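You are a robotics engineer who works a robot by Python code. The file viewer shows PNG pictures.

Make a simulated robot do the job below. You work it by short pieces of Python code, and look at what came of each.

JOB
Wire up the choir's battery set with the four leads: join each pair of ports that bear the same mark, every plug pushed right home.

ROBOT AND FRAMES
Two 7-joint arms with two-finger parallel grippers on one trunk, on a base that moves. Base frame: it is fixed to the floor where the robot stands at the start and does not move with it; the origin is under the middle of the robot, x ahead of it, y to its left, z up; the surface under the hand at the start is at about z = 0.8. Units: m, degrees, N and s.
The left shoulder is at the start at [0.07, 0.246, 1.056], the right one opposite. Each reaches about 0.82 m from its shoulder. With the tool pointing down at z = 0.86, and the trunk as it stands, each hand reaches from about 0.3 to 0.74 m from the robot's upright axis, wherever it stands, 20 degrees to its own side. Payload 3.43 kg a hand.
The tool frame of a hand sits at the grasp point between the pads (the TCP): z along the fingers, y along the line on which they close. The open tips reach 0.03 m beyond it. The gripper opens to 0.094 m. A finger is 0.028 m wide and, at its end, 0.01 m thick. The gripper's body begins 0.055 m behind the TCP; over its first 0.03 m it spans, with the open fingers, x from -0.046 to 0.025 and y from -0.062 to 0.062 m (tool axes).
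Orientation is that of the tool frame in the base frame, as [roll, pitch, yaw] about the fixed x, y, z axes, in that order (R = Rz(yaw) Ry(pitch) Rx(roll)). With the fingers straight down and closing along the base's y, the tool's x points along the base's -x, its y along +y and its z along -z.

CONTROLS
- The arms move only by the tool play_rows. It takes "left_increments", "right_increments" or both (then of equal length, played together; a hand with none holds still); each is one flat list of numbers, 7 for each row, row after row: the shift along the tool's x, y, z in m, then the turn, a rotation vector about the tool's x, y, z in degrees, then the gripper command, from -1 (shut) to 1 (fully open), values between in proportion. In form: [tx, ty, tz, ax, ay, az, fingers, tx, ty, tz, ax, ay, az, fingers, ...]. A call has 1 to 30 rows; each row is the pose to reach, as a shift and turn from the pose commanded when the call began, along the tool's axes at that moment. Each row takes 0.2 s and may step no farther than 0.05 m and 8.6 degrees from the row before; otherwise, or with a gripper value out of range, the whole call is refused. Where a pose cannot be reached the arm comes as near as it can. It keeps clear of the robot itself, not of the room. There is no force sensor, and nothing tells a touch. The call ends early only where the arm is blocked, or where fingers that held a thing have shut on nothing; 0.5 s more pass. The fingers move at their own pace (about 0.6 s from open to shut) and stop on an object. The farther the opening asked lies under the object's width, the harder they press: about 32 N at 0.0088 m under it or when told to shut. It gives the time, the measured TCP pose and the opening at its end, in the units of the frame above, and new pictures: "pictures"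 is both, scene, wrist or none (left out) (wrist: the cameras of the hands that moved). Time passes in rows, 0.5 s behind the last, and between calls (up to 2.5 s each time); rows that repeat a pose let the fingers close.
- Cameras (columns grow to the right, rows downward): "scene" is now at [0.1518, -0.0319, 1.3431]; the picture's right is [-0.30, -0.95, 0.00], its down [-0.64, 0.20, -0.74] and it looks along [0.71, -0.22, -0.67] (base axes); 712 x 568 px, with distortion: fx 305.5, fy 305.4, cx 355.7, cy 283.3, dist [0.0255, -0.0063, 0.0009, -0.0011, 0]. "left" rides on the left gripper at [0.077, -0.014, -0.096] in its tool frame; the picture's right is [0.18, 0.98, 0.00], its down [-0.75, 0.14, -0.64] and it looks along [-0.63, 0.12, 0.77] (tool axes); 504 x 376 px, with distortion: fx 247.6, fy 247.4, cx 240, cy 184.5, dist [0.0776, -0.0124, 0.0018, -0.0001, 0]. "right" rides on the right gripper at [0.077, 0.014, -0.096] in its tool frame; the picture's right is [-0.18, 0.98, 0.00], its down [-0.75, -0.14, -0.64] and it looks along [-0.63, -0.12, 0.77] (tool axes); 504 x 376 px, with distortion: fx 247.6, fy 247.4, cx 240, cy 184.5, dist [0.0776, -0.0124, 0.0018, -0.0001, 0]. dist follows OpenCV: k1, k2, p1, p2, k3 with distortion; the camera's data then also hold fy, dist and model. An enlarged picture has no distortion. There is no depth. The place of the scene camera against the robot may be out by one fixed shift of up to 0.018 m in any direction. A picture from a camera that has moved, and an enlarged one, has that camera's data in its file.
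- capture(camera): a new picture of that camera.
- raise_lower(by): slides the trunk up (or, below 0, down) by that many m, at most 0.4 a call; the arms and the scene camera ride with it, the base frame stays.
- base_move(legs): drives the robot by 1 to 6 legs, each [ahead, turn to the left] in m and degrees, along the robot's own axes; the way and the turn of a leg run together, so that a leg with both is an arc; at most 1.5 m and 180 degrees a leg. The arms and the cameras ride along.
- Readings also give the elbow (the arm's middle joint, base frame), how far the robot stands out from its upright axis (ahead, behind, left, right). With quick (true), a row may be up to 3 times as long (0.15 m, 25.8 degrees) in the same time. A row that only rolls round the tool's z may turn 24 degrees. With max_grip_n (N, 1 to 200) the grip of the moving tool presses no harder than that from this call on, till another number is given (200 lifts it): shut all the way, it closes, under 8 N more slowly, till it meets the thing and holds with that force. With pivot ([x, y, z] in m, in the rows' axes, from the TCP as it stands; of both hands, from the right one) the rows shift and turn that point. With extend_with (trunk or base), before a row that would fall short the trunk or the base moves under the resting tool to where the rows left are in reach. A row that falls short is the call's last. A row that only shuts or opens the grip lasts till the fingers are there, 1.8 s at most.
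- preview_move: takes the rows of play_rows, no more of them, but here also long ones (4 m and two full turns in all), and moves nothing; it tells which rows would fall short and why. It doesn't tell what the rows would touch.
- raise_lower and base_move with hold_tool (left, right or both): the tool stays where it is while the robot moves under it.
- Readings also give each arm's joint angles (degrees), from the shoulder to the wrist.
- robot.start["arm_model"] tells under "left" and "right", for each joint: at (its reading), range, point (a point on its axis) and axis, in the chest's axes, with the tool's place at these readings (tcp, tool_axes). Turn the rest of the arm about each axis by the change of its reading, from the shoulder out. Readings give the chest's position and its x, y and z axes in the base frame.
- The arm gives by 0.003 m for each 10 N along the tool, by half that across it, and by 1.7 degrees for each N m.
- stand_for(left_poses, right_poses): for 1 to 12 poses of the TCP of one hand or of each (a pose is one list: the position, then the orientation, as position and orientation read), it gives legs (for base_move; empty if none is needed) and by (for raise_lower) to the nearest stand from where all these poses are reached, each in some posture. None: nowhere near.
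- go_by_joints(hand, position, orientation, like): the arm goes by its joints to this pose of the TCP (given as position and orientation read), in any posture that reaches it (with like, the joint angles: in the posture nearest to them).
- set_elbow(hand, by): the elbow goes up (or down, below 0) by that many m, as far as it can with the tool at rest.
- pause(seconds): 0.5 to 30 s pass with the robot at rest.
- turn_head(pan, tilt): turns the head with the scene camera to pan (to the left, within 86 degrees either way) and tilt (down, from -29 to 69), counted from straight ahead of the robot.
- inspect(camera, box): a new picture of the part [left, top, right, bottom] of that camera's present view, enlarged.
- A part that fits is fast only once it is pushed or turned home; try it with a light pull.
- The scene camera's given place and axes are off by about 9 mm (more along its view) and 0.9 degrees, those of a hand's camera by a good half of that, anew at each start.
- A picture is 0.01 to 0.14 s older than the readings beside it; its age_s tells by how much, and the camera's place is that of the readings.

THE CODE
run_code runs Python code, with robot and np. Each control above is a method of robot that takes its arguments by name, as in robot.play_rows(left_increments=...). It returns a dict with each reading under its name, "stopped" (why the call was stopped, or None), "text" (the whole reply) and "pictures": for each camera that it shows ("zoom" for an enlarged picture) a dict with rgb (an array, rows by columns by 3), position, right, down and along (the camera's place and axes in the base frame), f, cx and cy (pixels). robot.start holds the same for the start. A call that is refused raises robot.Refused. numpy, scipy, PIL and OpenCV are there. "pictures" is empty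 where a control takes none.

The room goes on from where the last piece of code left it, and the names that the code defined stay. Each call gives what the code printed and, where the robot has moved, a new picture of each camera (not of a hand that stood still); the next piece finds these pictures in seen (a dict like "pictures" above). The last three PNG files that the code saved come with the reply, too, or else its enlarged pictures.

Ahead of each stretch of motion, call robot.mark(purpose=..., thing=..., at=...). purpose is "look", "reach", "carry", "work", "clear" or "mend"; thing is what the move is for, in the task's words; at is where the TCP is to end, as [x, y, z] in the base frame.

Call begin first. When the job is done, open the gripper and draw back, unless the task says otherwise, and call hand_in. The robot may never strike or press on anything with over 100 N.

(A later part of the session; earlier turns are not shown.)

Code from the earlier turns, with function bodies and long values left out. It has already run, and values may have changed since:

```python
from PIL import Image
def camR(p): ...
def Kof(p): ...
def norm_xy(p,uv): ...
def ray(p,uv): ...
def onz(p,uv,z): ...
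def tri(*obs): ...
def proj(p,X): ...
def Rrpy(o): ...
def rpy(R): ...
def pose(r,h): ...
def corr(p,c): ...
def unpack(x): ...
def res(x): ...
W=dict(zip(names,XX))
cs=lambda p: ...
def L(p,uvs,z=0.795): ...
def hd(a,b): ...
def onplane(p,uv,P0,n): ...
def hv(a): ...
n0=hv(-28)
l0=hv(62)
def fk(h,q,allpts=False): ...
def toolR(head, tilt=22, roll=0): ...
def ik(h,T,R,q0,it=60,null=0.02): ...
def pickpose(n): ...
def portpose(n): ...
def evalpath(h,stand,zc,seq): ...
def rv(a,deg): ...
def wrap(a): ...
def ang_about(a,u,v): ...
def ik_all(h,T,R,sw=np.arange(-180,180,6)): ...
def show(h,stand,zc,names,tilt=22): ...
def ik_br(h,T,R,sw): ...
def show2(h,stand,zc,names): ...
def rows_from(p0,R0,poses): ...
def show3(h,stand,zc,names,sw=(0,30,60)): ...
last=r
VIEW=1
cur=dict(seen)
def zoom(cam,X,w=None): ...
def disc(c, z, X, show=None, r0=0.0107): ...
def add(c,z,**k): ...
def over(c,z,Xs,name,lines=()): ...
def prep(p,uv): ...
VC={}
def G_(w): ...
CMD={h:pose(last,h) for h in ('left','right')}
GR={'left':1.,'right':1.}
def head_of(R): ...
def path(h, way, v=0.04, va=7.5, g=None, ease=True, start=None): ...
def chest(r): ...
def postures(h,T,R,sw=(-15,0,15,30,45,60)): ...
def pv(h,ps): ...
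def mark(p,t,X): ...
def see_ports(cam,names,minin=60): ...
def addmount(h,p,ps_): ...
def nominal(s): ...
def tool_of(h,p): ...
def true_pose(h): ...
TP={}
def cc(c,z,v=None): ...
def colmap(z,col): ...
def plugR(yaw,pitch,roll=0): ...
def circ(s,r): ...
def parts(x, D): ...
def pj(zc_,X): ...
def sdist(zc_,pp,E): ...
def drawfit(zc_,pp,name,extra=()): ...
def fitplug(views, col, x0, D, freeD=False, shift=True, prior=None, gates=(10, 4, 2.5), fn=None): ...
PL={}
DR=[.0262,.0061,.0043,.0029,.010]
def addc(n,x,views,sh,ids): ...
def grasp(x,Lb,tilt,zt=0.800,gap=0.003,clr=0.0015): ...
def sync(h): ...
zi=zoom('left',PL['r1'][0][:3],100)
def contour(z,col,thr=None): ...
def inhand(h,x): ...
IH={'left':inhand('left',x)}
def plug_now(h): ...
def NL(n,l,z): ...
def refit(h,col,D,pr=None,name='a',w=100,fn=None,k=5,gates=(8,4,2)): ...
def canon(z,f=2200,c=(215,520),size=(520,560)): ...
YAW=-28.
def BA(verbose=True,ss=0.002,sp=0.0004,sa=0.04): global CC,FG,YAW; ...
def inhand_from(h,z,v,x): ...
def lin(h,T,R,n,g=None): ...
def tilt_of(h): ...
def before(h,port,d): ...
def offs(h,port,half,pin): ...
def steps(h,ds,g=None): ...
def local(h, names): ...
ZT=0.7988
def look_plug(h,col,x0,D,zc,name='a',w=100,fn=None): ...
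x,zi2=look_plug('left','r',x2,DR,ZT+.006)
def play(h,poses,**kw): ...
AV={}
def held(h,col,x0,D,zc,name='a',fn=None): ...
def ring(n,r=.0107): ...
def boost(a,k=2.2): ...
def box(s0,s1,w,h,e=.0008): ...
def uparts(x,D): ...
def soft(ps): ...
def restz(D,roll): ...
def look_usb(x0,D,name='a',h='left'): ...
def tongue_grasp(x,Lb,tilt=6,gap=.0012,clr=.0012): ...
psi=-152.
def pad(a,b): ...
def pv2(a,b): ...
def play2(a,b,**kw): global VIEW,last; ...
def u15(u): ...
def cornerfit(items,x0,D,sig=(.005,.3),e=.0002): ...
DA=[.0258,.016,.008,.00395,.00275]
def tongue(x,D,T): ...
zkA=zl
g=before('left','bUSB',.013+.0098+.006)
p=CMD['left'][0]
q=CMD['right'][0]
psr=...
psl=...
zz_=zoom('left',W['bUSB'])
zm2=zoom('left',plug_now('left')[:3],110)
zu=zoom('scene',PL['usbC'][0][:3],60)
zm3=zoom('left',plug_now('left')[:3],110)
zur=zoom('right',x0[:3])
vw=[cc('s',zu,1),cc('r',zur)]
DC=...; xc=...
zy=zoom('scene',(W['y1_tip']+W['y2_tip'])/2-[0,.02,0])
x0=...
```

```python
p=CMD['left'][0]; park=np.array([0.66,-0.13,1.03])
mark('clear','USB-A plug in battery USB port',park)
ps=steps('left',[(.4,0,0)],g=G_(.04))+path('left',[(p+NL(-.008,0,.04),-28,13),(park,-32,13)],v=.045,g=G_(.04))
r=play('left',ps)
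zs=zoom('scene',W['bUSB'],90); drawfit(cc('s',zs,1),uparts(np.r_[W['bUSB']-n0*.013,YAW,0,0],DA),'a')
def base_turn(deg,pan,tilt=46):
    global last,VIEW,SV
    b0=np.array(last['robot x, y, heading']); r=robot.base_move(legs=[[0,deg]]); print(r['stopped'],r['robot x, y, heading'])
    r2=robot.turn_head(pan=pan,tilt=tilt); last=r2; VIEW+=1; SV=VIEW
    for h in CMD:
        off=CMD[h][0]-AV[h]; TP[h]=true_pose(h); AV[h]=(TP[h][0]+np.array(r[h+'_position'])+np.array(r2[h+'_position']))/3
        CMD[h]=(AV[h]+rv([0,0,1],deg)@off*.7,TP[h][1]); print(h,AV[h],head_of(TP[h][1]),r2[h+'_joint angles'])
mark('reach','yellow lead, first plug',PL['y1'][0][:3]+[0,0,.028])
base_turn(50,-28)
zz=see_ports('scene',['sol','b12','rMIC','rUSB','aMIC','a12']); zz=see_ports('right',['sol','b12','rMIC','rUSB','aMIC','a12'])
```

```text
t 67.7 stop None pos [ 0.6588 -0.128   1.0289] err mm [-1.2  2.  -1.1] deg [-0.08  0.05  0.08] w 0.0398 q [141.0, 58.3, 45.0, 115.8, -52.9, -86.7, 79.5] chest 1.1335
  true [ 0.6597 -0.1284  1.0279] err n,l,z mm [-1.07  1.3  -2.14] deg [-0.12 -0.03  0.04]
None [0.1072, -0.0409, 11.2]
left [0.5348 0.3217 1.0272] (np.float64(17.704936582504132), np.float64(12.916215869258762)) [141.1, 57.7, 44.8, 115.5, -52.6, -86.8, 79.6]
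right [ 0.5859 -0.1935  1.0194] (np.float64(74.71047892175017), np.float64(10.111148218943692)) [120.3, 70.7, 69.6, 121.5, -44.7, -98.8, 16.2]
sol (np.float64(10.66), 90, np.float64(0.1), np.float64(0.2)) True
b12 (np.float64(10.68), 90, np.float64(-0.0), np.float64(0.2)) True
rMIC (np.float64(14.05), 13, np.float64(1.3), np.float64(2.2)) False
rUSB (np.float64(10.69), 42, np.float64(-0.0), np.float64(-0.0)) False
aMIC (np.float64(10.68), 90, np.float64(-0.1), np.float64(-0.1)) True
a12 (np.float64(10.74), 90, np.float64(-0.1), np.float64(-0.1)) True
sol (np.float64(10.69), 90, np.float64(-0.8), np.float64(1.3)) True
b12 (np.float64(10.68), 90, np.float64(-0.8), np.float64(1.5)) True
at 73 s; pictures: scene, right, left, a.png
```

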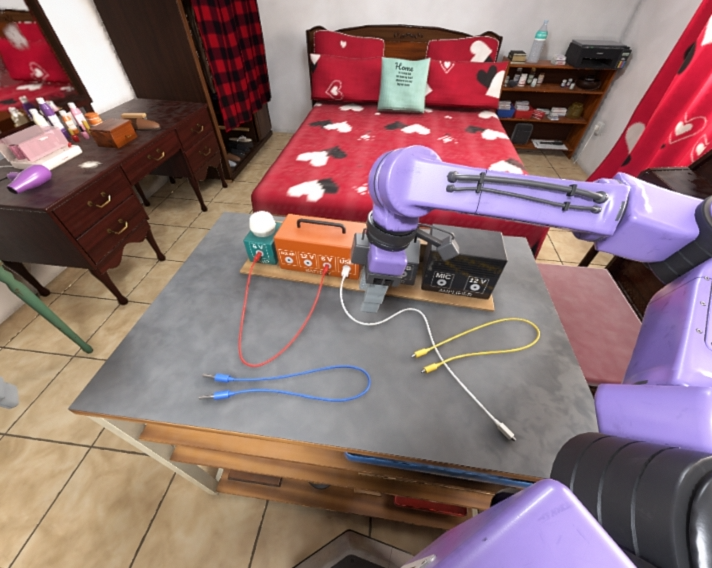

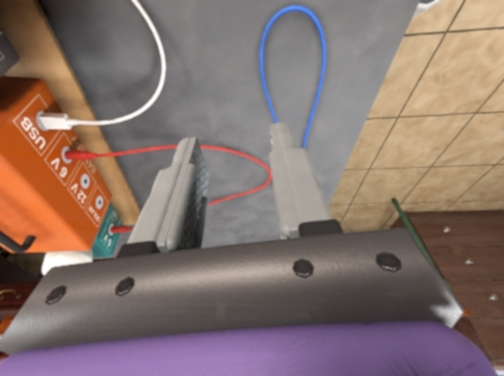

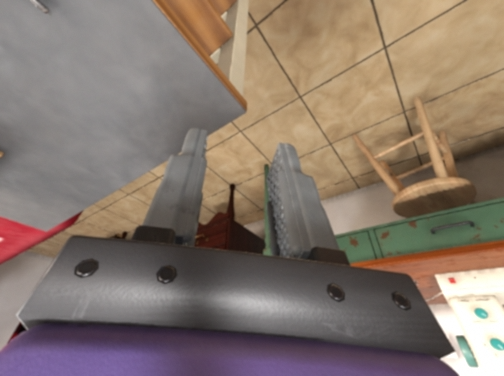

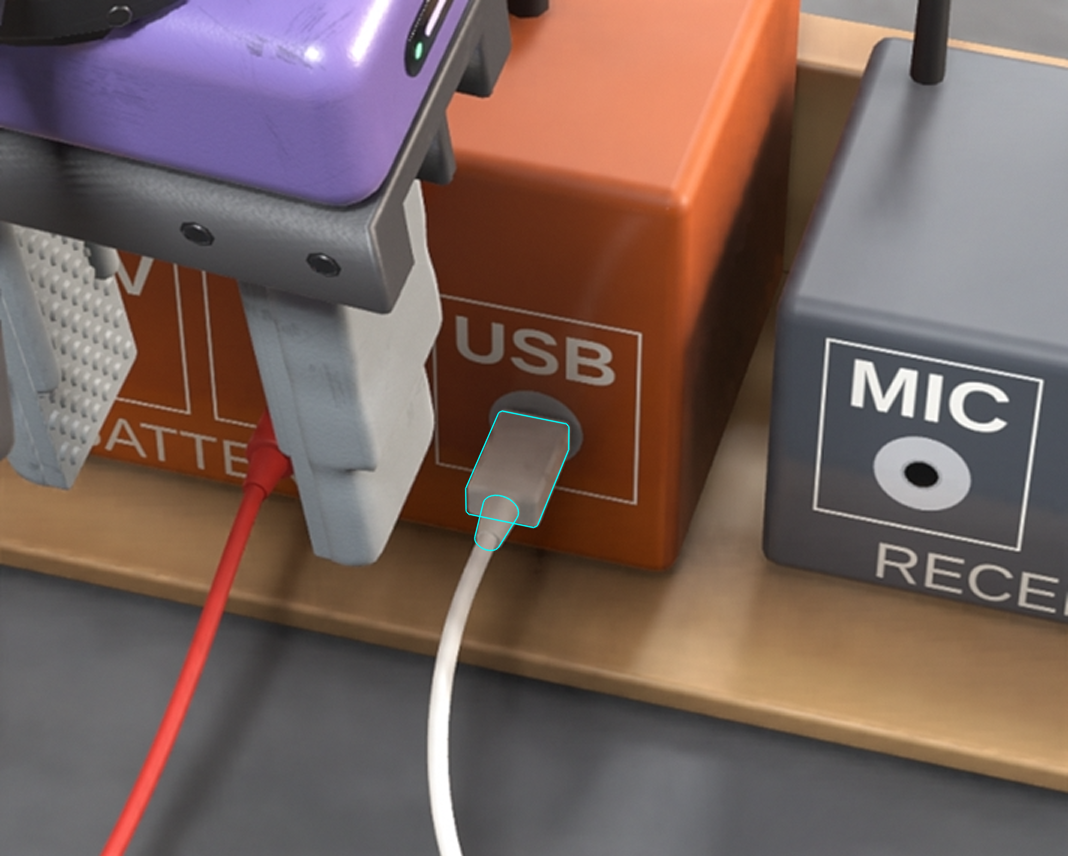

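```python
z_=zoom('right',(W['b6']+W['bUSB'])/2-n0*.01); drawfit(cc('r',z_),[],'b')
z_=zoom('right',W['lamp']-n0*.01); drawfit(cc('r',z_),[],'c')
BA(['b12','a12','aMIC'],sp=.0007,sa=.06)
g=grasp(PL['y1'][0],.026,17,zt=ZT,gap=.0035,clr=.0008); mark('reach','yellow lead, first plug',g[0])
r=play('right',soft(path('right',[(g[0]+[0.002,0.008,.05],g[1]-2,16.5),g],v=.04,g=G_(.034))))
x,zi3=look_plug('right','y',PL['y1'][0],DR,ZT+.006+TP['right'][0][2]-AV['right'][2])
xf,_,_=fitplug([cc('r',zi3)],'y',x,DR,prior=lambda x:[x[4]*3],gates=(4,2)); print(inhand('right',xf)[0])
for z_ in (zi,zi2):
    p_,R_=tool_of('left',z_); x0=np.r_[p_+R_@[-.004,0,.03],head_of(R_)[0],0]; xf,_,_=fitplug([cc('l',z_)],'r',x0,DR,prior=lambda x:[x[4]*3],gates=(15,6,2)); print(R_.T@(xf[:3]-p_))
```

```text
cost 31.9 n 121 G [-0.0517  0.6195] yaw -28.0
s [ 2.6 14.4 20.3] [ 0.1   0.75 -0.28] sd [1.4 1.4 1.3] [0.08 0.08 0.07]
l [ 0.9 -4.2 -3. ] [ 0.16 -0.2  -0.21] sd [0.2 0.3 0.6] [0.11 0.07 0.06]
r [ 2.8 -1.2  0.5] [ 0.27 -0.3  -0.25] sd [0.3 0.3 0.6] [0.1  0.09 0.08]
bad []
(7, 'l') [-0.7  0.2  0.3] [-0.    0.   -0.02]
(12, 'l') [-0.1 -0.1  0.4] [-0.01 -0.01  0.11]
(33, 'r') [ 0.3 -0.4  0.2] [0.01 0.01 0.02]
(33, 's') [-0.  -0.   0.2] [-0.    0.   -0.02]
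a12 [ 0.6643 -0.4963  0.848 ] [0.7 0.7 0.7] n,l 0.8195 -0.1264
aMIC [ 0.7019 -0.4256  0.848 ] [0.7 0.6 0.7] n,l 0.8195 -0.0463
b12 [ 0.8652 -0.1207  0.848 ] [0.6 0.4 0.7] n,l 0.8206 0.2996
t 74.6 stop None pos [ 0.5555 -0.318   0.8336] err mm [-2.5  1.1  1.2] deg [ 0.11 -0.08  0.23] w 0.0338 q [106.9, 93.1, 52.7, 118.0, -63.3, -75.7, -43.4] chest 1.1346
  true [ 0.5553 -0.318   0.8322] err n,l,z mm [-2.93 -0.28 -0.18] deg [ 0.09 -0.07  0.25]
fit [ 0.5551 -0.3052  0.804  96.7562 -0.0602] rms 0.73 [759] [] 
in tool [-0.0038 -0.0013  0.0307] yaw diff -0.1
fit [ 0.5551 -0.304   0.803  96.9085  0.7118] rms 0.58 [759] [] 
[-0.0047 -0.0015  0.032 ]
fit [   0.725     0.2653    0.8035 -263.255     0.1716] rms 0.59 [744] [] 
[-0.0055  0.0006  0.0314]
fit [   0.6858    0.258     0.803  -265.6866    0.1848] rms 0.59 [752] [] 
[-0.0036  0.0005  0.032 ]
at 75 s; pictures: scene, right, b.png, c.png, a.png
```

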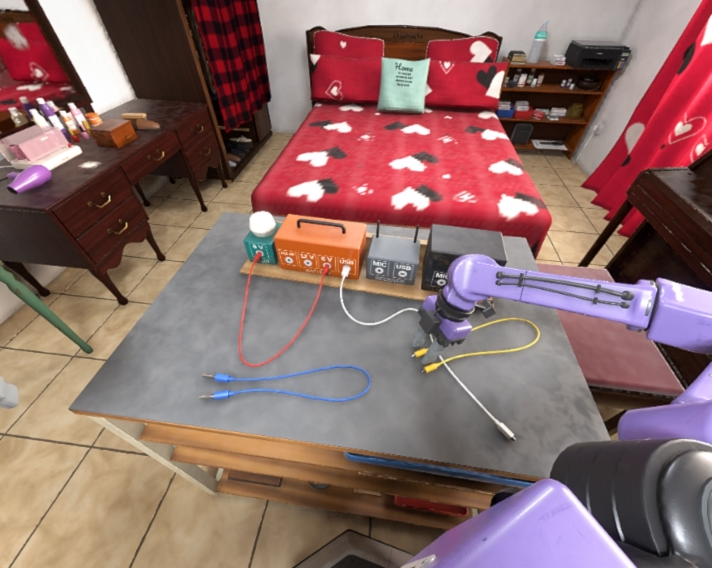

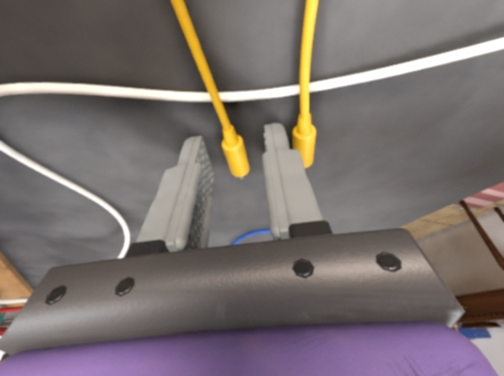

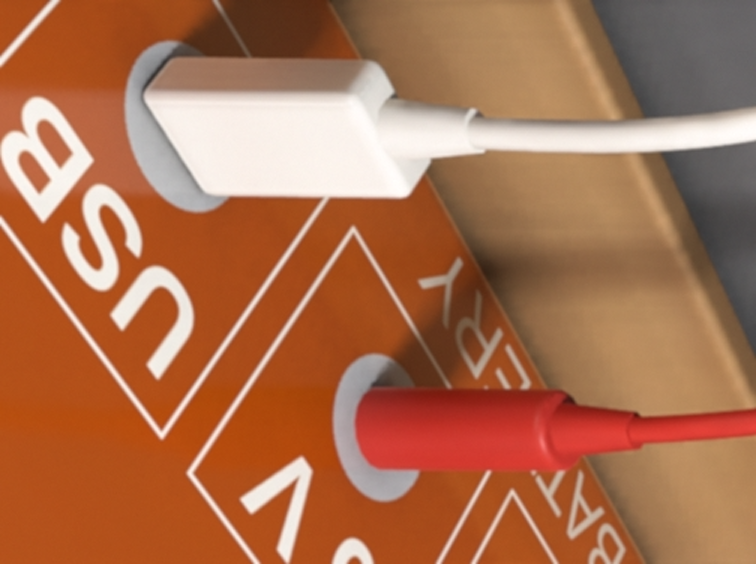

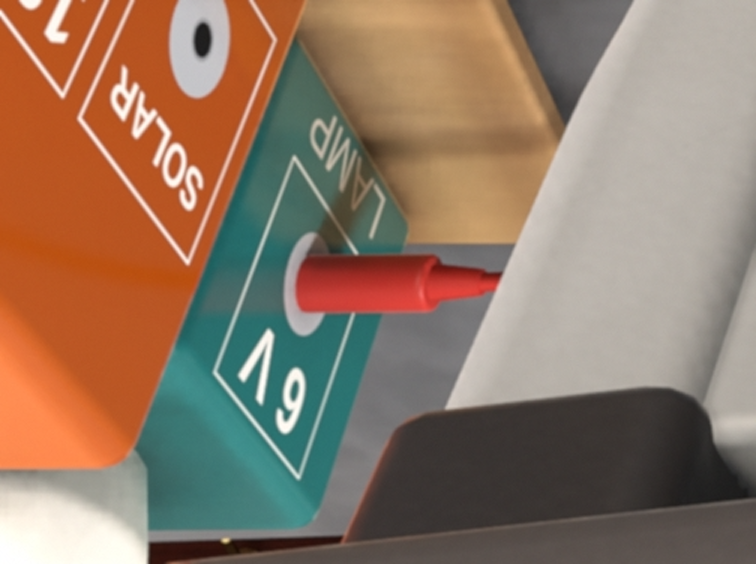

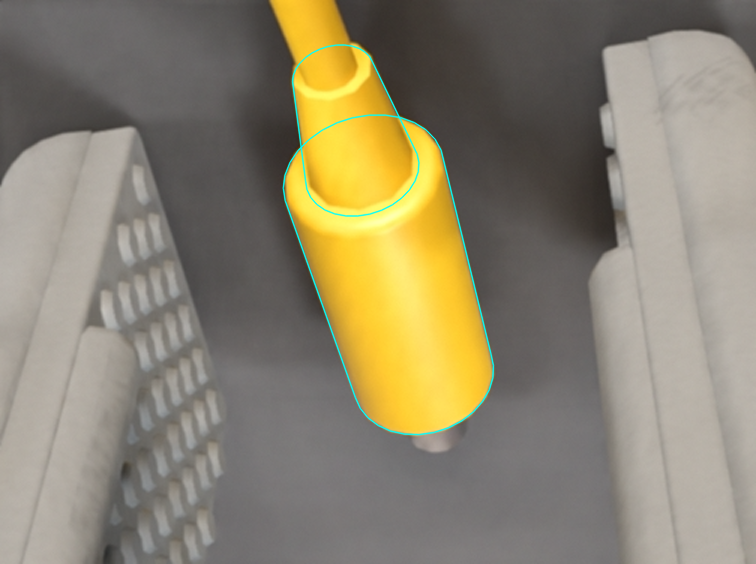

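```python
p,R=CMD['right']; r=play('right',[(p+R@[0,-.001,0]+[0,0,-.0004],R,-1.)])
zk3=held('right','y',x,DR,ZT+.006)
assert abs(r['right_width']-.0105)<.001
CMD['right']=(CMD['right'][0]+np.array([-.001,.0005,0]),CMD['right'][1])
g=before('right','a12',.013+.009+.007); p=CMD['right'][0]
mark('carry','yellow lead to amplifier 12 V port',g[0])
ps=soft(path('right',[(p+[0.004,0,.025],92,17),(NL(.715,-.06,.89),35,17),(g[0]-n0*.02+l0*.004,-25,17),g],v=.035,va=7.8))
r=play('right',ps)
zz=see_ports('right',['aMIC','rUSB']); BA(['a12'],sp=.0007,sa=.06); o=offs('right','a12',.013,.009)
def canr(z): return canon(z,c=(260,500))
zm2=zoom('right',plug_now('right')[:3],130); Image.fromarray(np.hstack([canr(zk3),canr(zm2)])).save('b.png')
zz_=zoom('right',W['a12']); over('r',corr(zz_,VC[(VIEW,'r')]),[W['a12']],'c',[ring('a12',.0106)])
```

```text
t 75.1 stop None pos [ 0.5553 -0.3185  0.8336] err mm [-3.7  0.5  1.6] deg [-0.01  0.09  0.39] w 0.0107 q [106.9, 93.0, 52.7, 117.8, -63.2, -75.9, -43.4] chest 1.1362
  true [ 0.5562 -0.3182  0.8334] err n,l,z mm [-2.91 -0.59  1.47] deg [-0.05  0.04  0.37]
fit [ 0.5546 -0.3048  0.8047 97.2644  0.0999] rms 0.81 [353] [] 
held [-0.0045 -0.0001  0.0314] 16.856535031340524
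t 79.3 stop None pos [ 0.6268 -0.4753  0.877 ] err mm [-0.1  1.1  0.2] deg [-0.19  0.05  0.04] w 0.0106 q [106.8, 100.2, 62.5, 111.0, -86.5, -84.1, 79.2] chest 1.1344
  true [ 0.6271 -0.475   0.8753] err n,l,z mm [-0.4   1.36 -1.46] deg [-0.14  0.16  0.  ]
aMIC (np.float64(10.57), 90, np.float64(0.2), np.float64(0.5)) True
cost 32.0 n 122 G [-0.0472  0.6168] yaw -27.99
s [ 2.7 14.4 20.4] [ 0.11  0.74 -0.29] sd [1.4 1.4 1.3] [0.08 0.08 0.06]
l [ 0.9 -4.2 -3. ] [ 0.15 -0.2  -0.21] sd [0.2 0.3 0.6] [0.11 0.07 0.05]
r [ 2.8 -1.3  0.6] [ 0.26 -0.3  -0.26] sd [0.3 0.3 0.6] [0.1  0.09 0.08]
bad []
(12, 'l') [-0.1 -0.1  0.4] [-0.01 -0.01  0.11]
(33, 'r') [ 0.3 -0.3  0.2] [0.   0.01 0.02]
(33, 's') [-0.   0.   0.2] [-0.    0.   -0.02]
(36, 'r') [-0.2 -0.2  0.1] [ 0. -0. -0.]
a12 [ 0.6643 -0.4962  0.8481] [0.7 0.6 0.6] n,l 0.8195 -0.1263
tip-port n,l,z mm [-7.56  1.07 -1.89] shoulder [-16.56   1.03  -1.87] ypr [ 0.25 -0.08 -0.23]
at 80 s; pictures: scene, right, a.png, b.png, c.png
```

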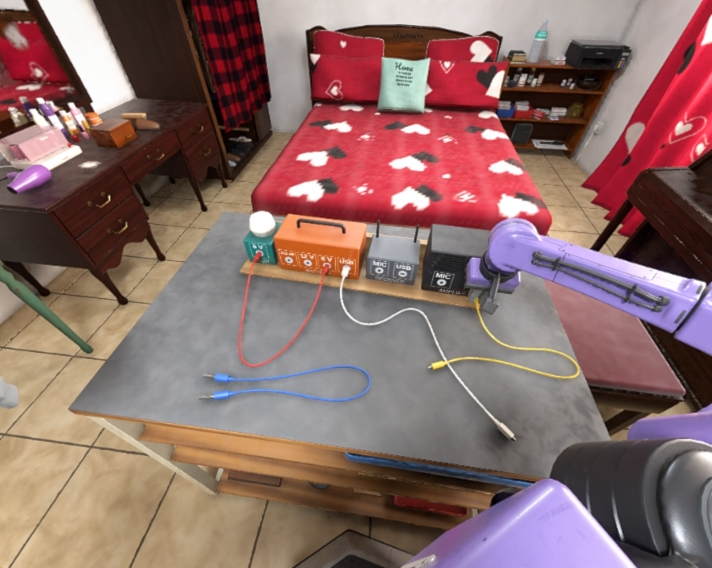

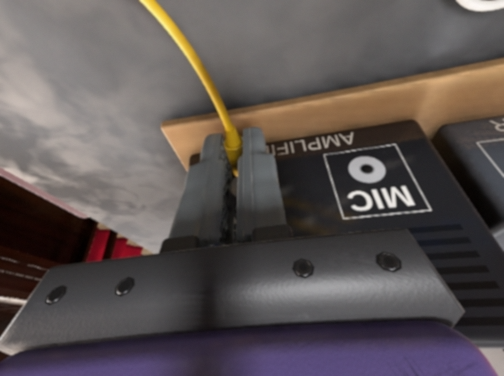

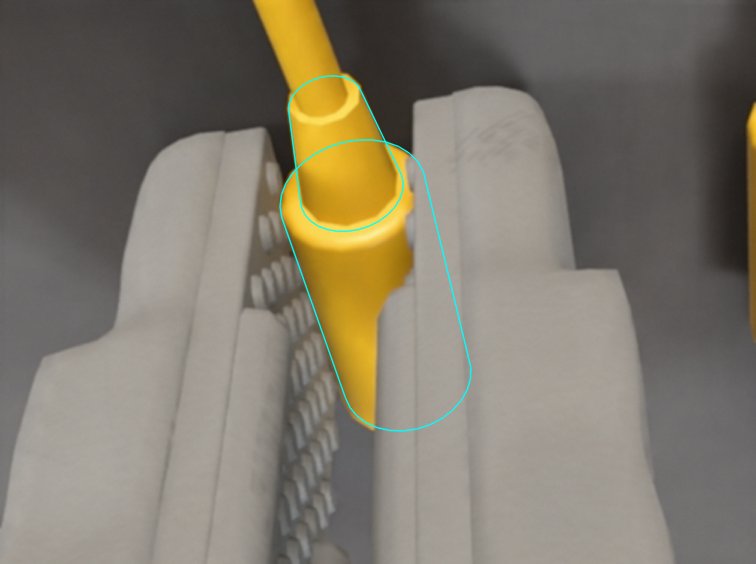

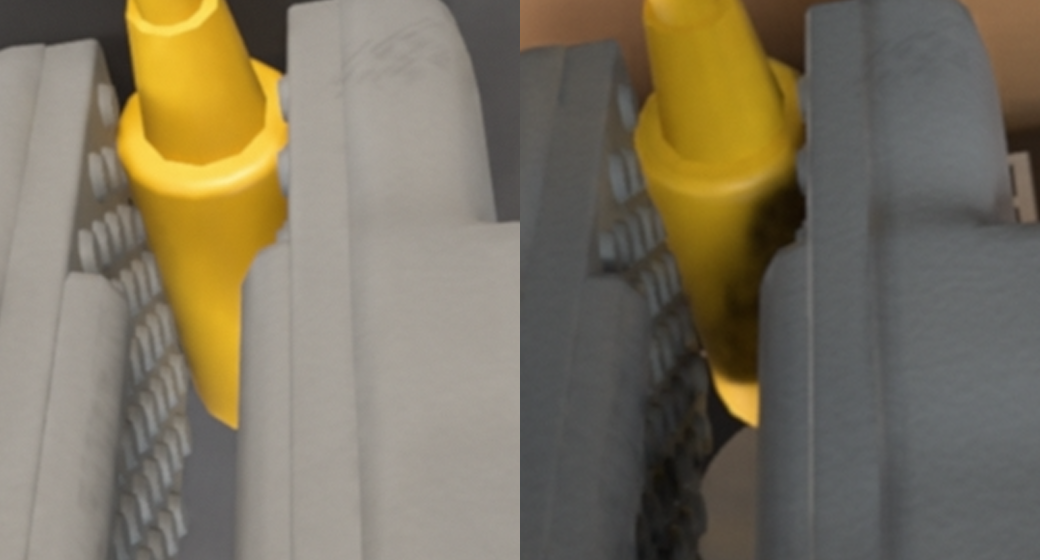

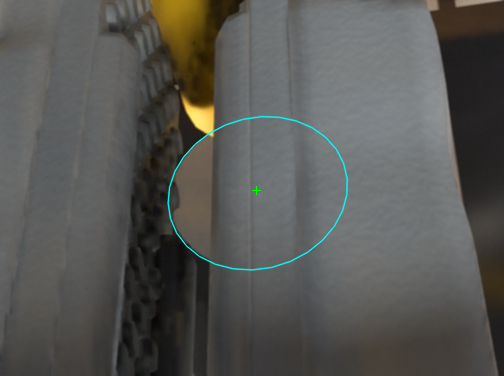

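```python
mark('work','push yellow plug home in amplifier 12 V port',CMD['right'][0]+n0*.018)
r=play('right',steps('right',[(d,-1.,1.3) for d in (2,4.5,7.5,10.5,13.5,16.5,19.5,21.5,23)]))
local('right',['aMIC']); o=offs('right','a12',.013,.009)
zm2=zoom('right',plug_now('right')[:3],110); Image.fromarray(np.hstack([canr(zk3),boost(canr(zm2),1.3)])).save('a.png')
zs=zoom('scene',W['a12']+[0,0,.03]); drawfit(cc('s',zs,SV),parts(np.r_[W['a12']-n0*.013,YAW,0],DR)+[ring('aMIC')],'b')
```

```text
t 81.7 stop None pos [ 0.6437 -0.4857  0.8764] err mm [-3.   2.4 -1.7] deg [0.04 0.49 0.24] w 0.0106 q [107.1, 97.0, 62.0, 105.7, -84.4, -82.8, 76.1] chest 1.1353
  true [ 0.6415 -0.4863  0.877 ] err n,l,z mm [-5.47 -0.88 -1.11] deg [-0.04  0.68  0.15]
aMIC (np.float64(10.66), 90, np.float64(-1.9), np.float64(0.2)) True
local [ 1.38 -0.28 -0.77] [0.01 0.03 0.  ] [ 0.3 -0.1]
tip-port n,l,z mm [ 9.67 -0.41 -0.04] shoulder [ 0.68 -0.48  0.05] ypr [ 0.4  -0.58 -0.39]
at 82 s; pictures: scene, right, a.png, b.png
```

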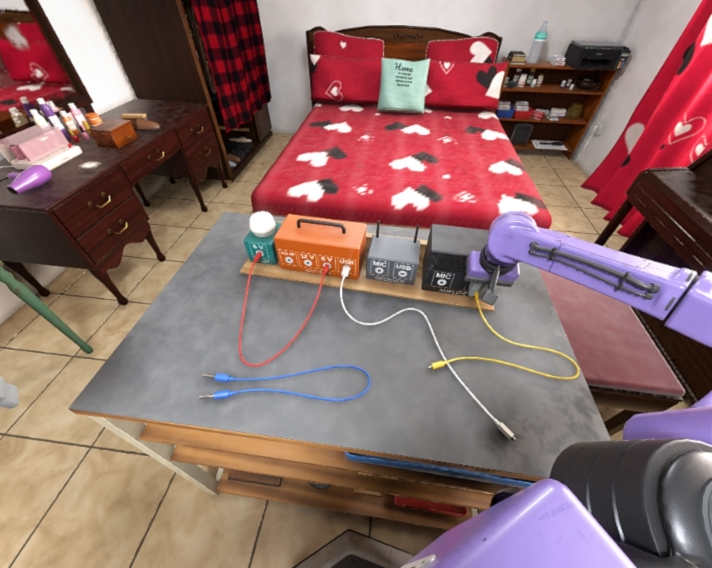

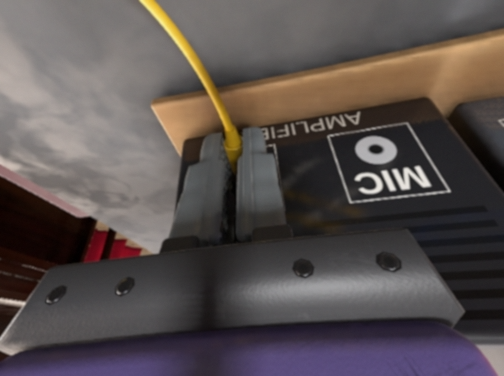

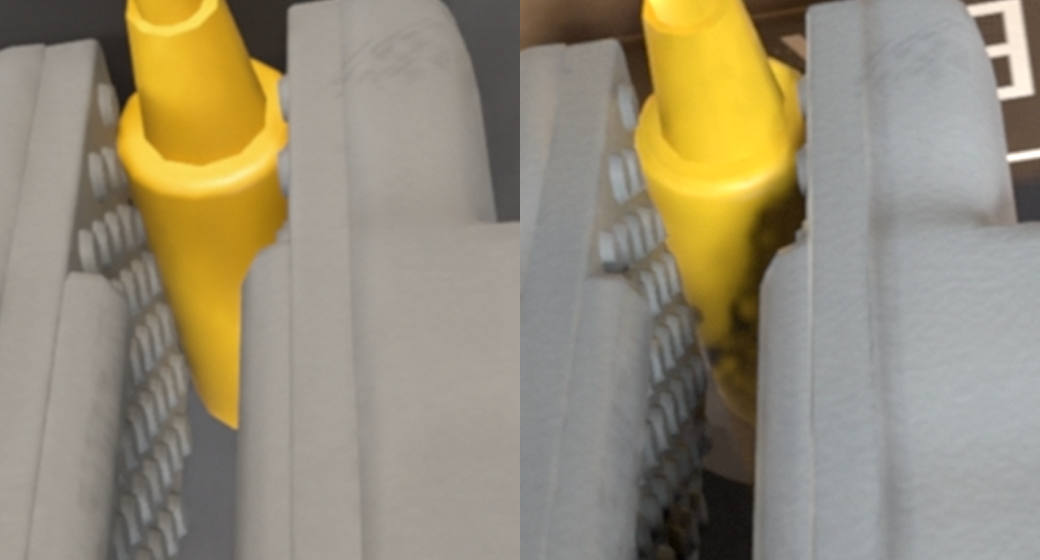

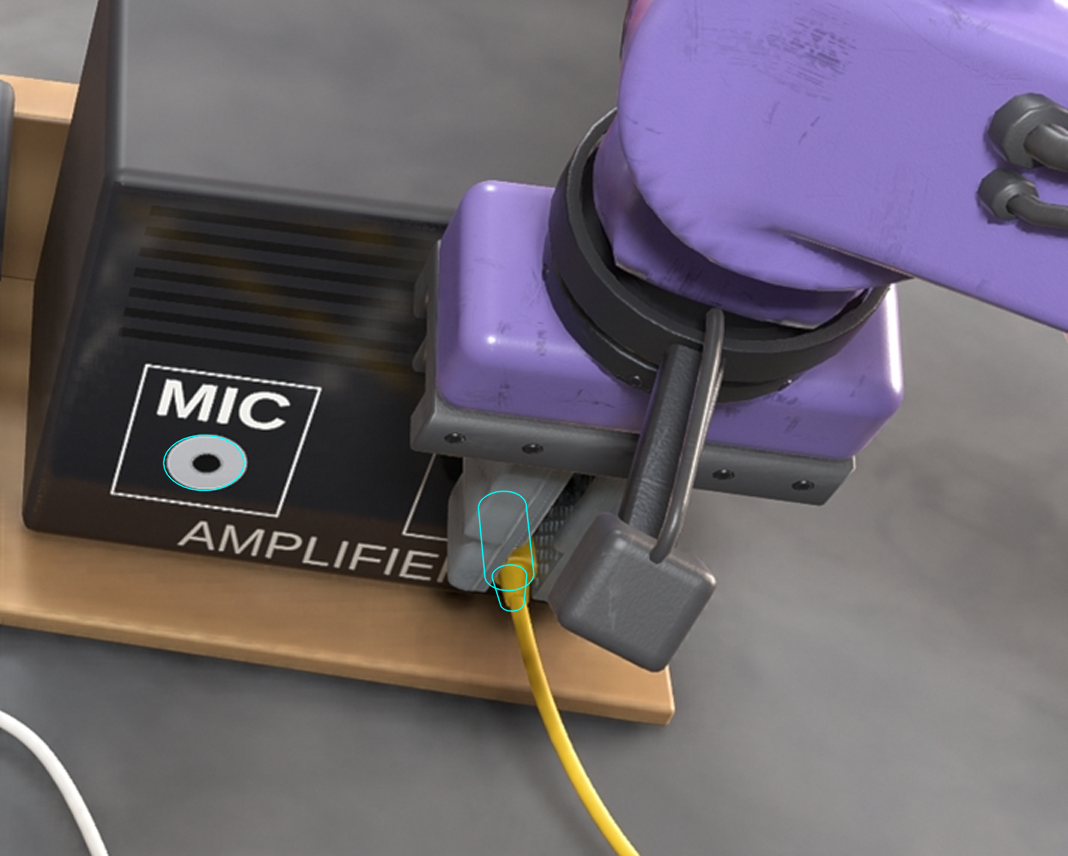

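```python
mark('work','last press and light pull on the yellow plug',CMD['right'][0]-n0*.004)
r=play('right',steps('right',[(1.3,0,0),(2,0,0),(1.8,0,0),(-2,0,0),(-4.6,0,0)]))
local('right',['aMIC']); o=offs('right','a12',.013,.009)
zm3=zoom('right',plug_now('right')[:3],110); Image.fromarray(np.hstack([boost(canr(zm2),1.5),boost(canr(zm3),1.5)])).save('a.png')
x0=PL['y2'][0].copy(); x0[:3]=onz(cc('s',cur['scene'],SV),(438,365),ZT+.006); x0[3]=88
zy=zoom('scene',x0[:3]); x2,_,_=fitplug([cc('s',zy,SV)],'y',x0,DR,prior=lambda x:[(x[2]-ZT-.006)*10000,x[4]*3],gates=(20,10,4,2)); drawfit(cc('s',zy,SV),parts(x2,DR),'b')
```

```text
t 83.1 stop None pos [ 0.6438 -0.4856  0.8761] err mm [ 1.2  0.3 -2. ] deg [-0.19  0.05  0.04] w 0.0106 q [107.2, 97.5, 62.1, 106.6, -85.4, -82.8, 76.9] chest 1.1349
  true [ 0.6424 -0.4853  0.8768] err n,l,z mm [-0.49  0.39 -1.24] deg [-0.38  0.18 -0.02]
aMIC (np.float64(10.61), 90, np.float64(-1.0), np.float64(0.7)) True
local [ 0.54 -0.6  -0.37] [ 0.01  0.01 -0.  ] [ 0.1 -0.1]
tip-port n,l,z mm [10.35 -0.17 -0.35] shoulder [ 1.35 -0.2  -0.36] ypr [ 0.23  0.01 -0.46]
fit [ 0.5192 -0.3283  0.8048 91.0011  0.0089] rms 0.55 [293] []
at 83 s; pictures: scene, a.png, b.png
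```

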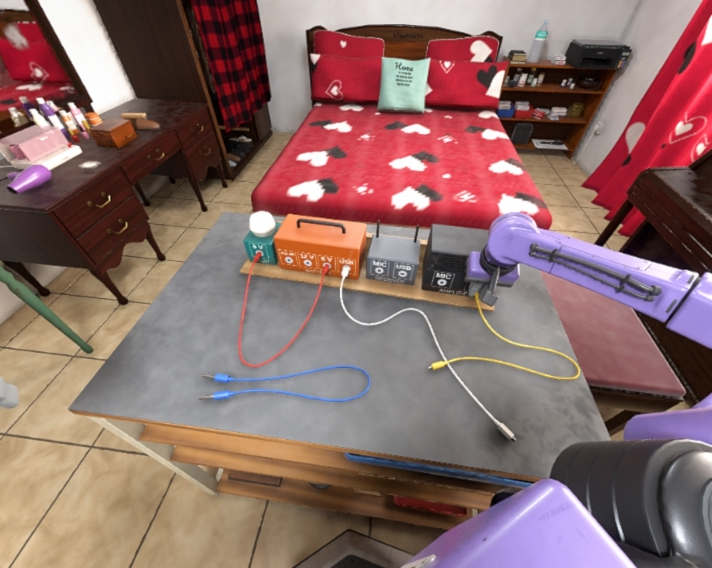

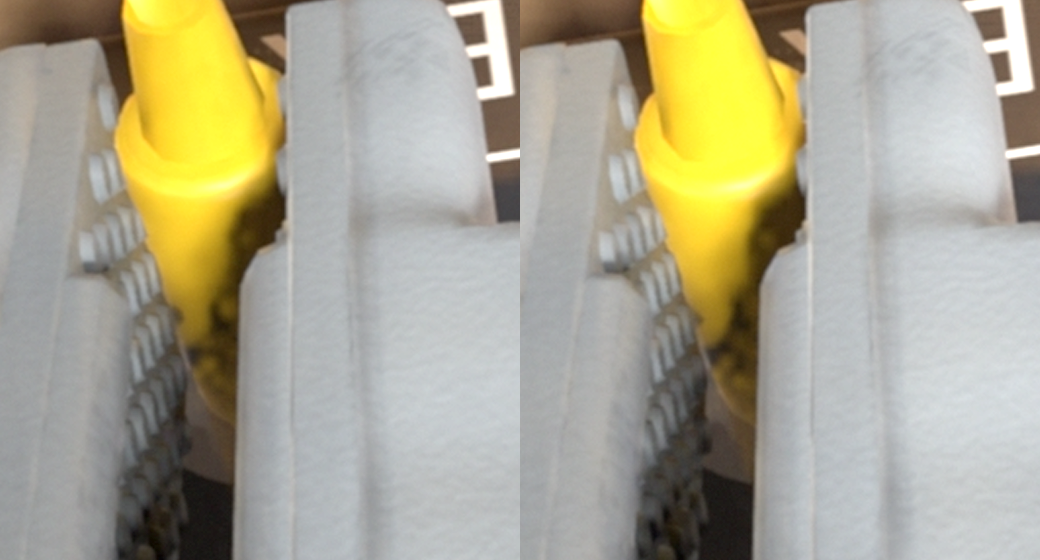

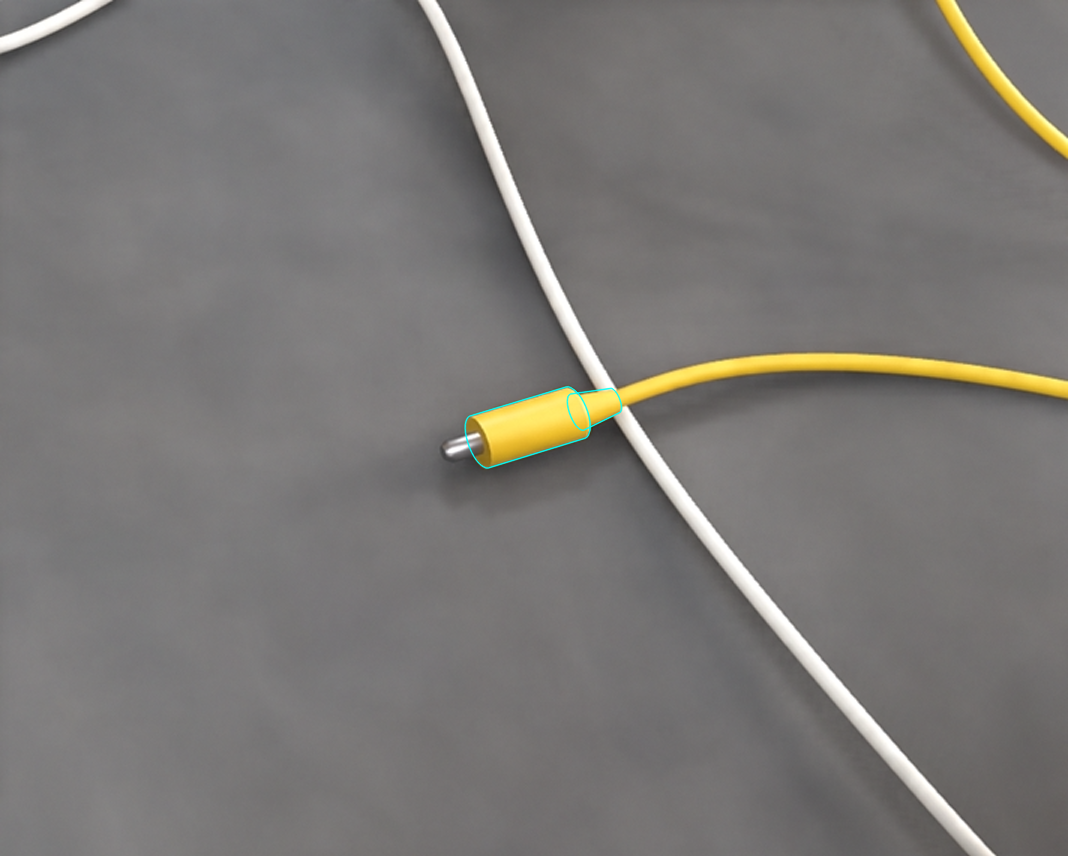

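```python
for u in ((500,170),(535,250),(570,325),(660,470),(720,555)): print((plugR(*x2[3:]).T@(onz(cc('s',zy,SV),u15(u),ZT+.002)-x2[:3])*1000).round(1))
g=grasp(x2,.026,13,zt=ZT,gap=.0028,clr=.001); p=CMD['right'][0]
mark('clear','yellow plug in amplifier 12 V port',p+[0,0,.04])
r=play('right',steps('right',[(.4,0,0)],g=G_(.03)))
z_=zoom('right',plug_now('right')[:3]+n0*.008); drawfit(cc('r',z_),[],'b')
mark('reach','yellow lead, second plug',g[0])
r=play('right',soft(path('right',[(p+NL(-.012,0,.035),-28,17),(NL(.68,-.075,.91),35,15),(g[0]+[0,0,.04],g[1]-3,13),(g[0]+[0,0,.006],*g[1:])],v=.04,va=8)))
x,zi4=look_plug('right','y',x2,DR,ZT+.006+TP['right'][0][2]-AV['right'][2],w=130)
```

```text
[-30.2 -68.5  -4. ]
[-27.2 -44.6  -4. ]
[-25.1 -23.1  -4. ]
[-26.2  17.6  -4. ]
[-28.4  40.5  -4. ]
t 83.8 stop None pos [ 0.6441 -0.4851  0.8765] err mm [ 1.1  1.  -1.6] deg [ 0.23 -0.17 -0.11] w 0.0296 q [107.2, 97.6, 62.1, 106.5, -85.1, -82.4, 76.5] chest 1.1349
  true [ 0.6438 -0.4859  0.8761] err n,l,z mm [ 0.66  0.5  -1.93] deg [ 0.19 -0.03  0.03]
t 88.0 stop None pos [ 0.5196 -0.3402  0.8376] err mm [ 0.3 -1.7 -0.6] deg [ 0.1  -0.1   0.08] w 0.0296 q [110.0, 104.9, 51.6, 126.8, -70.3, -83.7, -33.3] chest 1.1349
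  true [ 0.5191 -0.3396  0.8379] err n,l,z mm [ 0.31 -1.03 -0.32] deg [ 0.18 -0.12  0.09]
fit [ 0.5191 -0.3284  0.8049 91.0368 -0.0795] rms 0.63 [599] [] 
in tool [-0.0034 -0.0002  0.0347] yaw diff -0.1
at 88 s; pictures: scene, right, b.png, a.png
```

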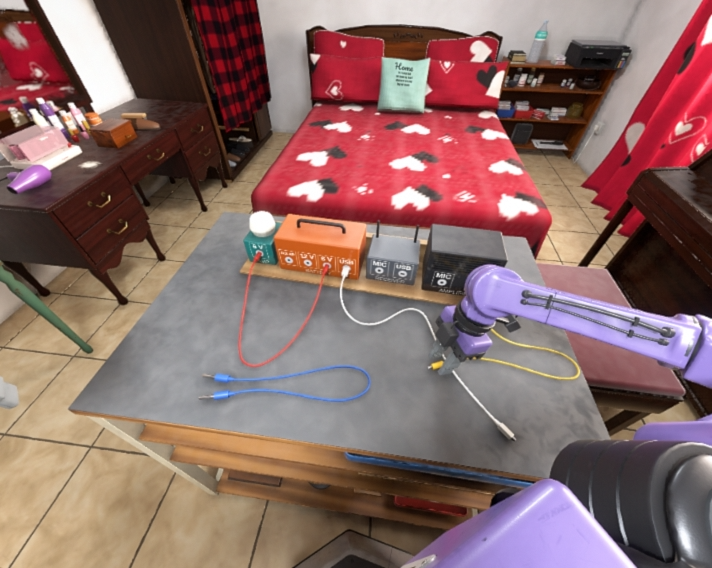

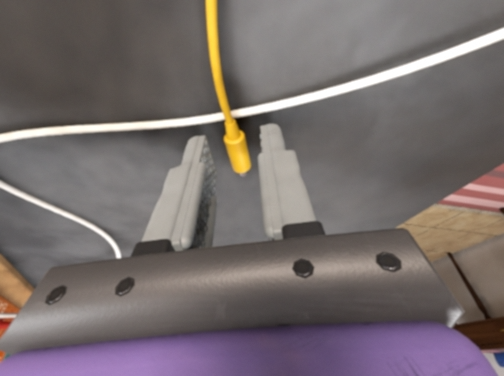

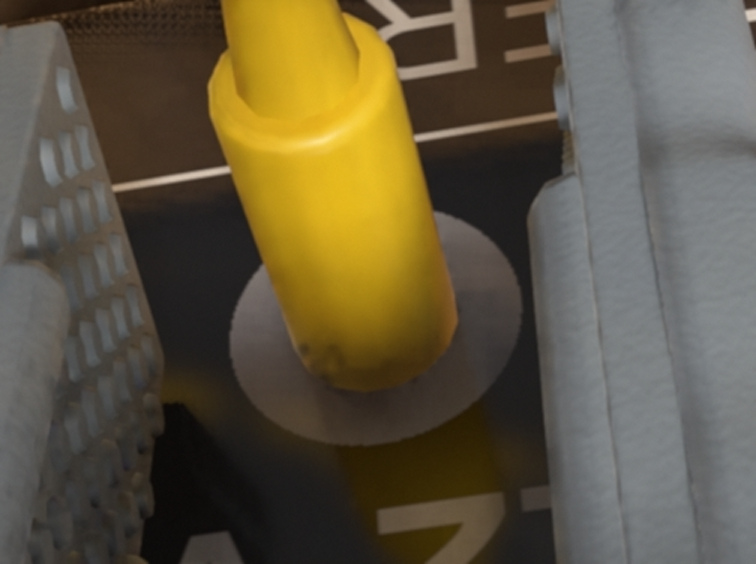

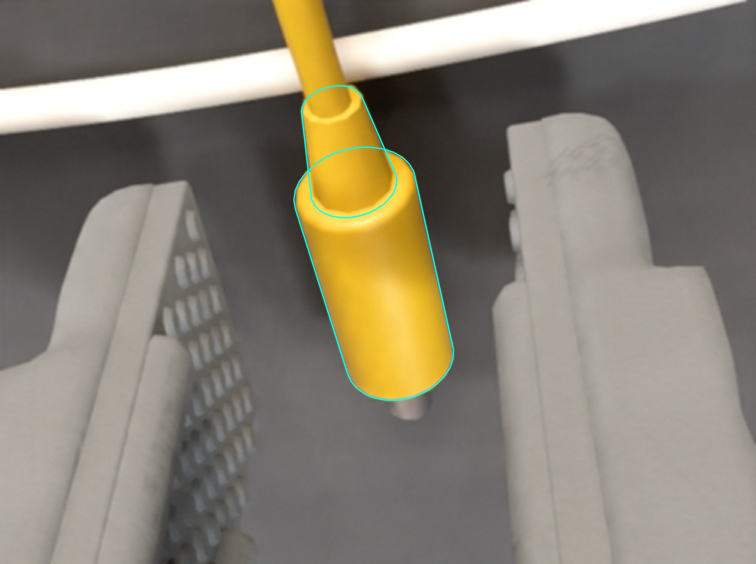

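```python
p,R=CMD['right']; d=np.array([0,0,-.0058]); r=play('right',[(p+d,R,GR['right']),(p+d,R,-1.)])
zk4=held('right','y',x,DR,ZT+.006)
assert abs(r['right_width']-.0105)<.001
g=before('right','b12',.013+.009+.007); p=CMD['right'][0]
mark('carry','yellow lead to battery 12 V port',g[0])
ps=soft(path('right',[(p+[0.002,0.004,.025],89,13),(NL(.66,.12,.925),45,13),(NL(.735,.28,.905),-15,13),(g[0]-n0*.015,-27,13),g],v=.038,va=7.8))
r=play('right',ps)
zz=see_ports('right',['sol']); BA(['b12'],sp=.0007,sa=.06); o=offs('right','b12',.013,.009)
zm2=zoom('right',plug_now('right')[:3],130); Image.fromarray(np.hstack([canr(zk4),canr(zm2)])).save('b.png')
zz_=zoom('right',W['b12']); over('r',corr(zz_,VC[(VIEW,'r')]),[W['b12']],'c',[ring('b12',.0106)])
```

```text
t 88.6 stop None pos [ 0.5186 -0.3385  0.8334] err mm [-0.7  0.   1. ] deg [ 0.2  -0.19  0.05] w 0.0108 q [109.9, 104.5, 50.9, 126.4, -71.0, -82.5, -33.8] chest 1.1357
  true [ 0.5184 -0.3393  0.8326] err n,l,z mm [-0.43 -1.14  0.22] deg [ 0.15 -0.1   0.08]
fit [ 0.518  -0.3283  0.8044 91.8445  0.06  ] rms 0.87 [348] [] 
held [-0.0043  0.0002  0.03  ] 13.086809832221938
t 93.0 stop None pos [ 0.8292 -0.1014  0.8767] err mm [-0.6  0.7  0.3] deg [-0.04  0.34 -0.05] w 0.0109 q [96.5, 13.7, 55.6, 45.3, -51.4, -79.6, 91.6] chest 1.1354
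  true [ 0.8287 -0.1016  0.8756] err n,l,z mm [-1.13 -0.1  -0.72] deg [-0.14  0.28 -0.08]
sol (np.float64(10.54), 90, np.float64(-1.4), np.float64(0.1)) True
cost 33.3 n 123 G [-0.0295  0.6898] yaw -28.01
s [ 2.5 14.4 20.3] [ 0.11  0.77 -0.27] sd [1.4 1.4 1.3] [0.08 0.08 0.06]
l [ 0.9 -4.2 -3.2] [ 0.16 -0.21 -0.2 ] sd [0.2 0.3 0.6] [0.1  0.07 0.05]
r [ 2.8 -1.2  0.3] [ 0.27 -0.31 -0.25] sd [0.3 0.3 0.6] [0.1  0.09 0.07]
bad []
(33, 'r') [ 0.4 -0.3  0.2] [0.   0.01 0.02]
(33, 's') [-0.   0.   0.2] [-0.    0.   -0.02]
(36, 'r') [-0.3 -0.2  0.1] [ 0.   -0.01 -0.  ]
(42, 'r') [ 0.9 -0.1 -0.3] [ 0.    0.02 -0.  ]
b12 [ 0.8649 -0.1209  0.8484] [0.6 0.3 0.6] n,l 0.8204 0.2993
tip-port n,l,z mm [-8.15  1.34 -1.01] shoulder [-17.15   1.23  -0.98] ypr [ 0.71 -0.18 -0.15]
at 93 s; pictures: scene, right, a.png, b.png, c.png
```

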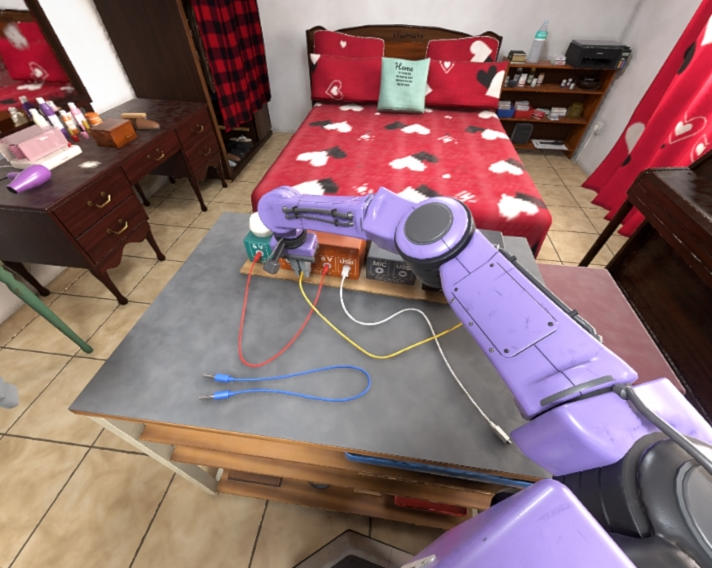

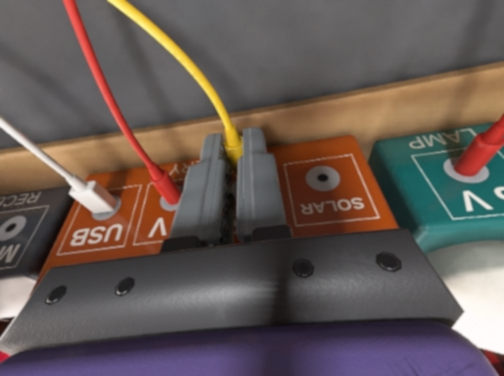

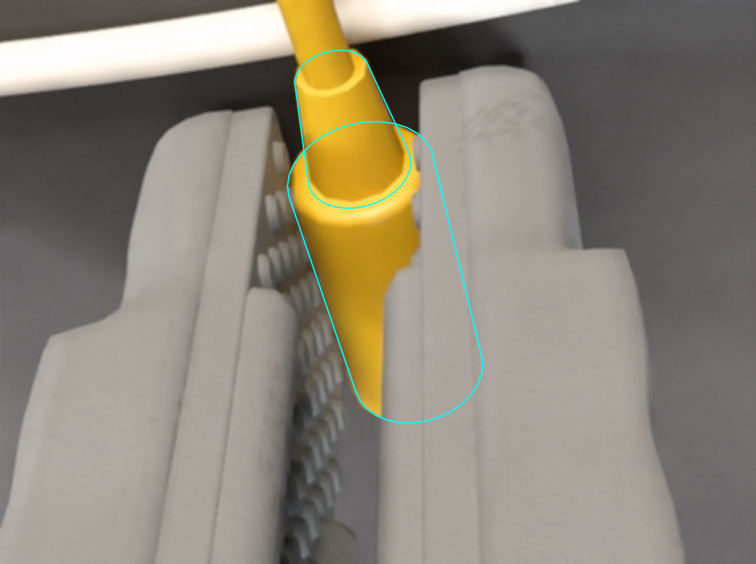

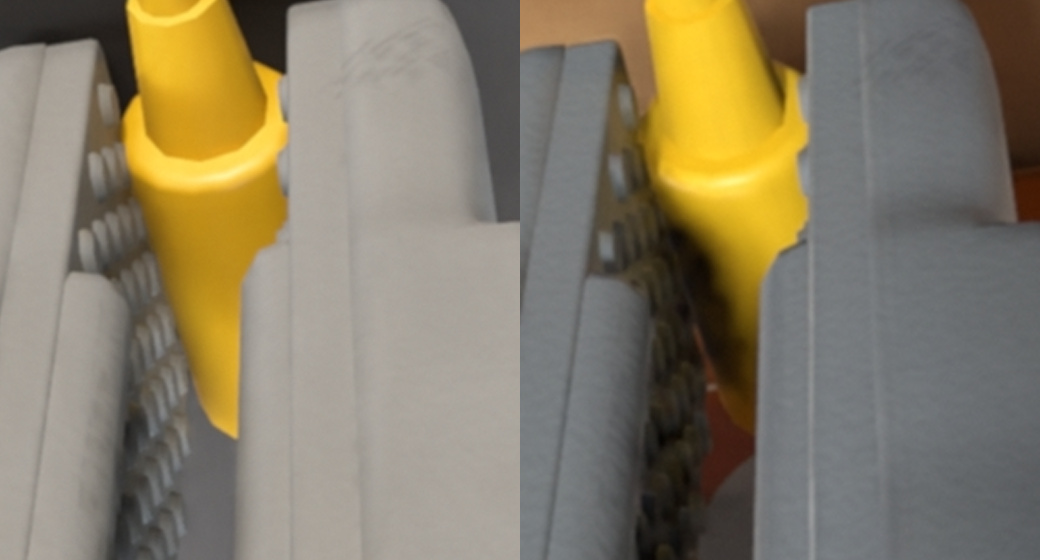

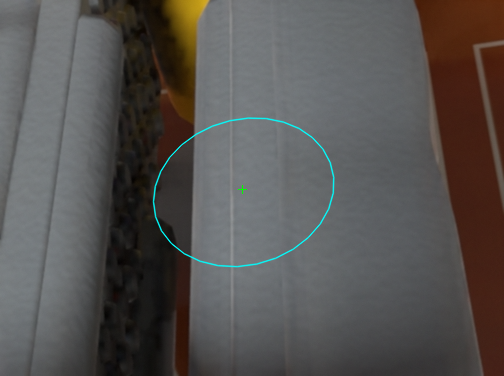

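```python
mark('work','push yellow plug home in battery 12 V port',CMD['right'][0]+n0*.018)
r=play('right',steps('right',[(d,-1.,1.) for d in (2,5,8,11,14,17,20,22.3,23.7)]))
local('right',['sol']); o=offs('right','b12',.013,.009)
zm2=zoom('right',plug_now('right')[:3],110); Image.fromarray(np.hstack([canr(zk4),boost(canr(zm2),1.5)])).save('a.png')
```

```text
t 95.2 stop None pos [ 0.8451 -0.1105  0.8776] err mm [-5.1  3.6  0.2] deg [0.07 0.97 0.01] w 0.0108 q [92.6, 9.8, 57.3, 32.8, -48.1, -82.6, 84.9] chest 1.1354
  true [ 0.8446 -0.1113  0.8773] err n,l,z mm [-6.31 -0.13 -0.03] deg [0.09 1.07 0.05]
sol (np.float64(10.52), 90, np.float64(-1.5), np.float64(0.6)) True
local [ 1.18 -0.58 -0.46] [ 0.01  0.02 -0.  ] [ 0.2 -0.1]
tip-port n,l,z mm [9.58 0.65 0.  ] shoulder [0.59 0.52 0.16] ypr [ 0.83 -0.99 -0.3 ]
at 95 s; pictures: scene, right, a.png
```

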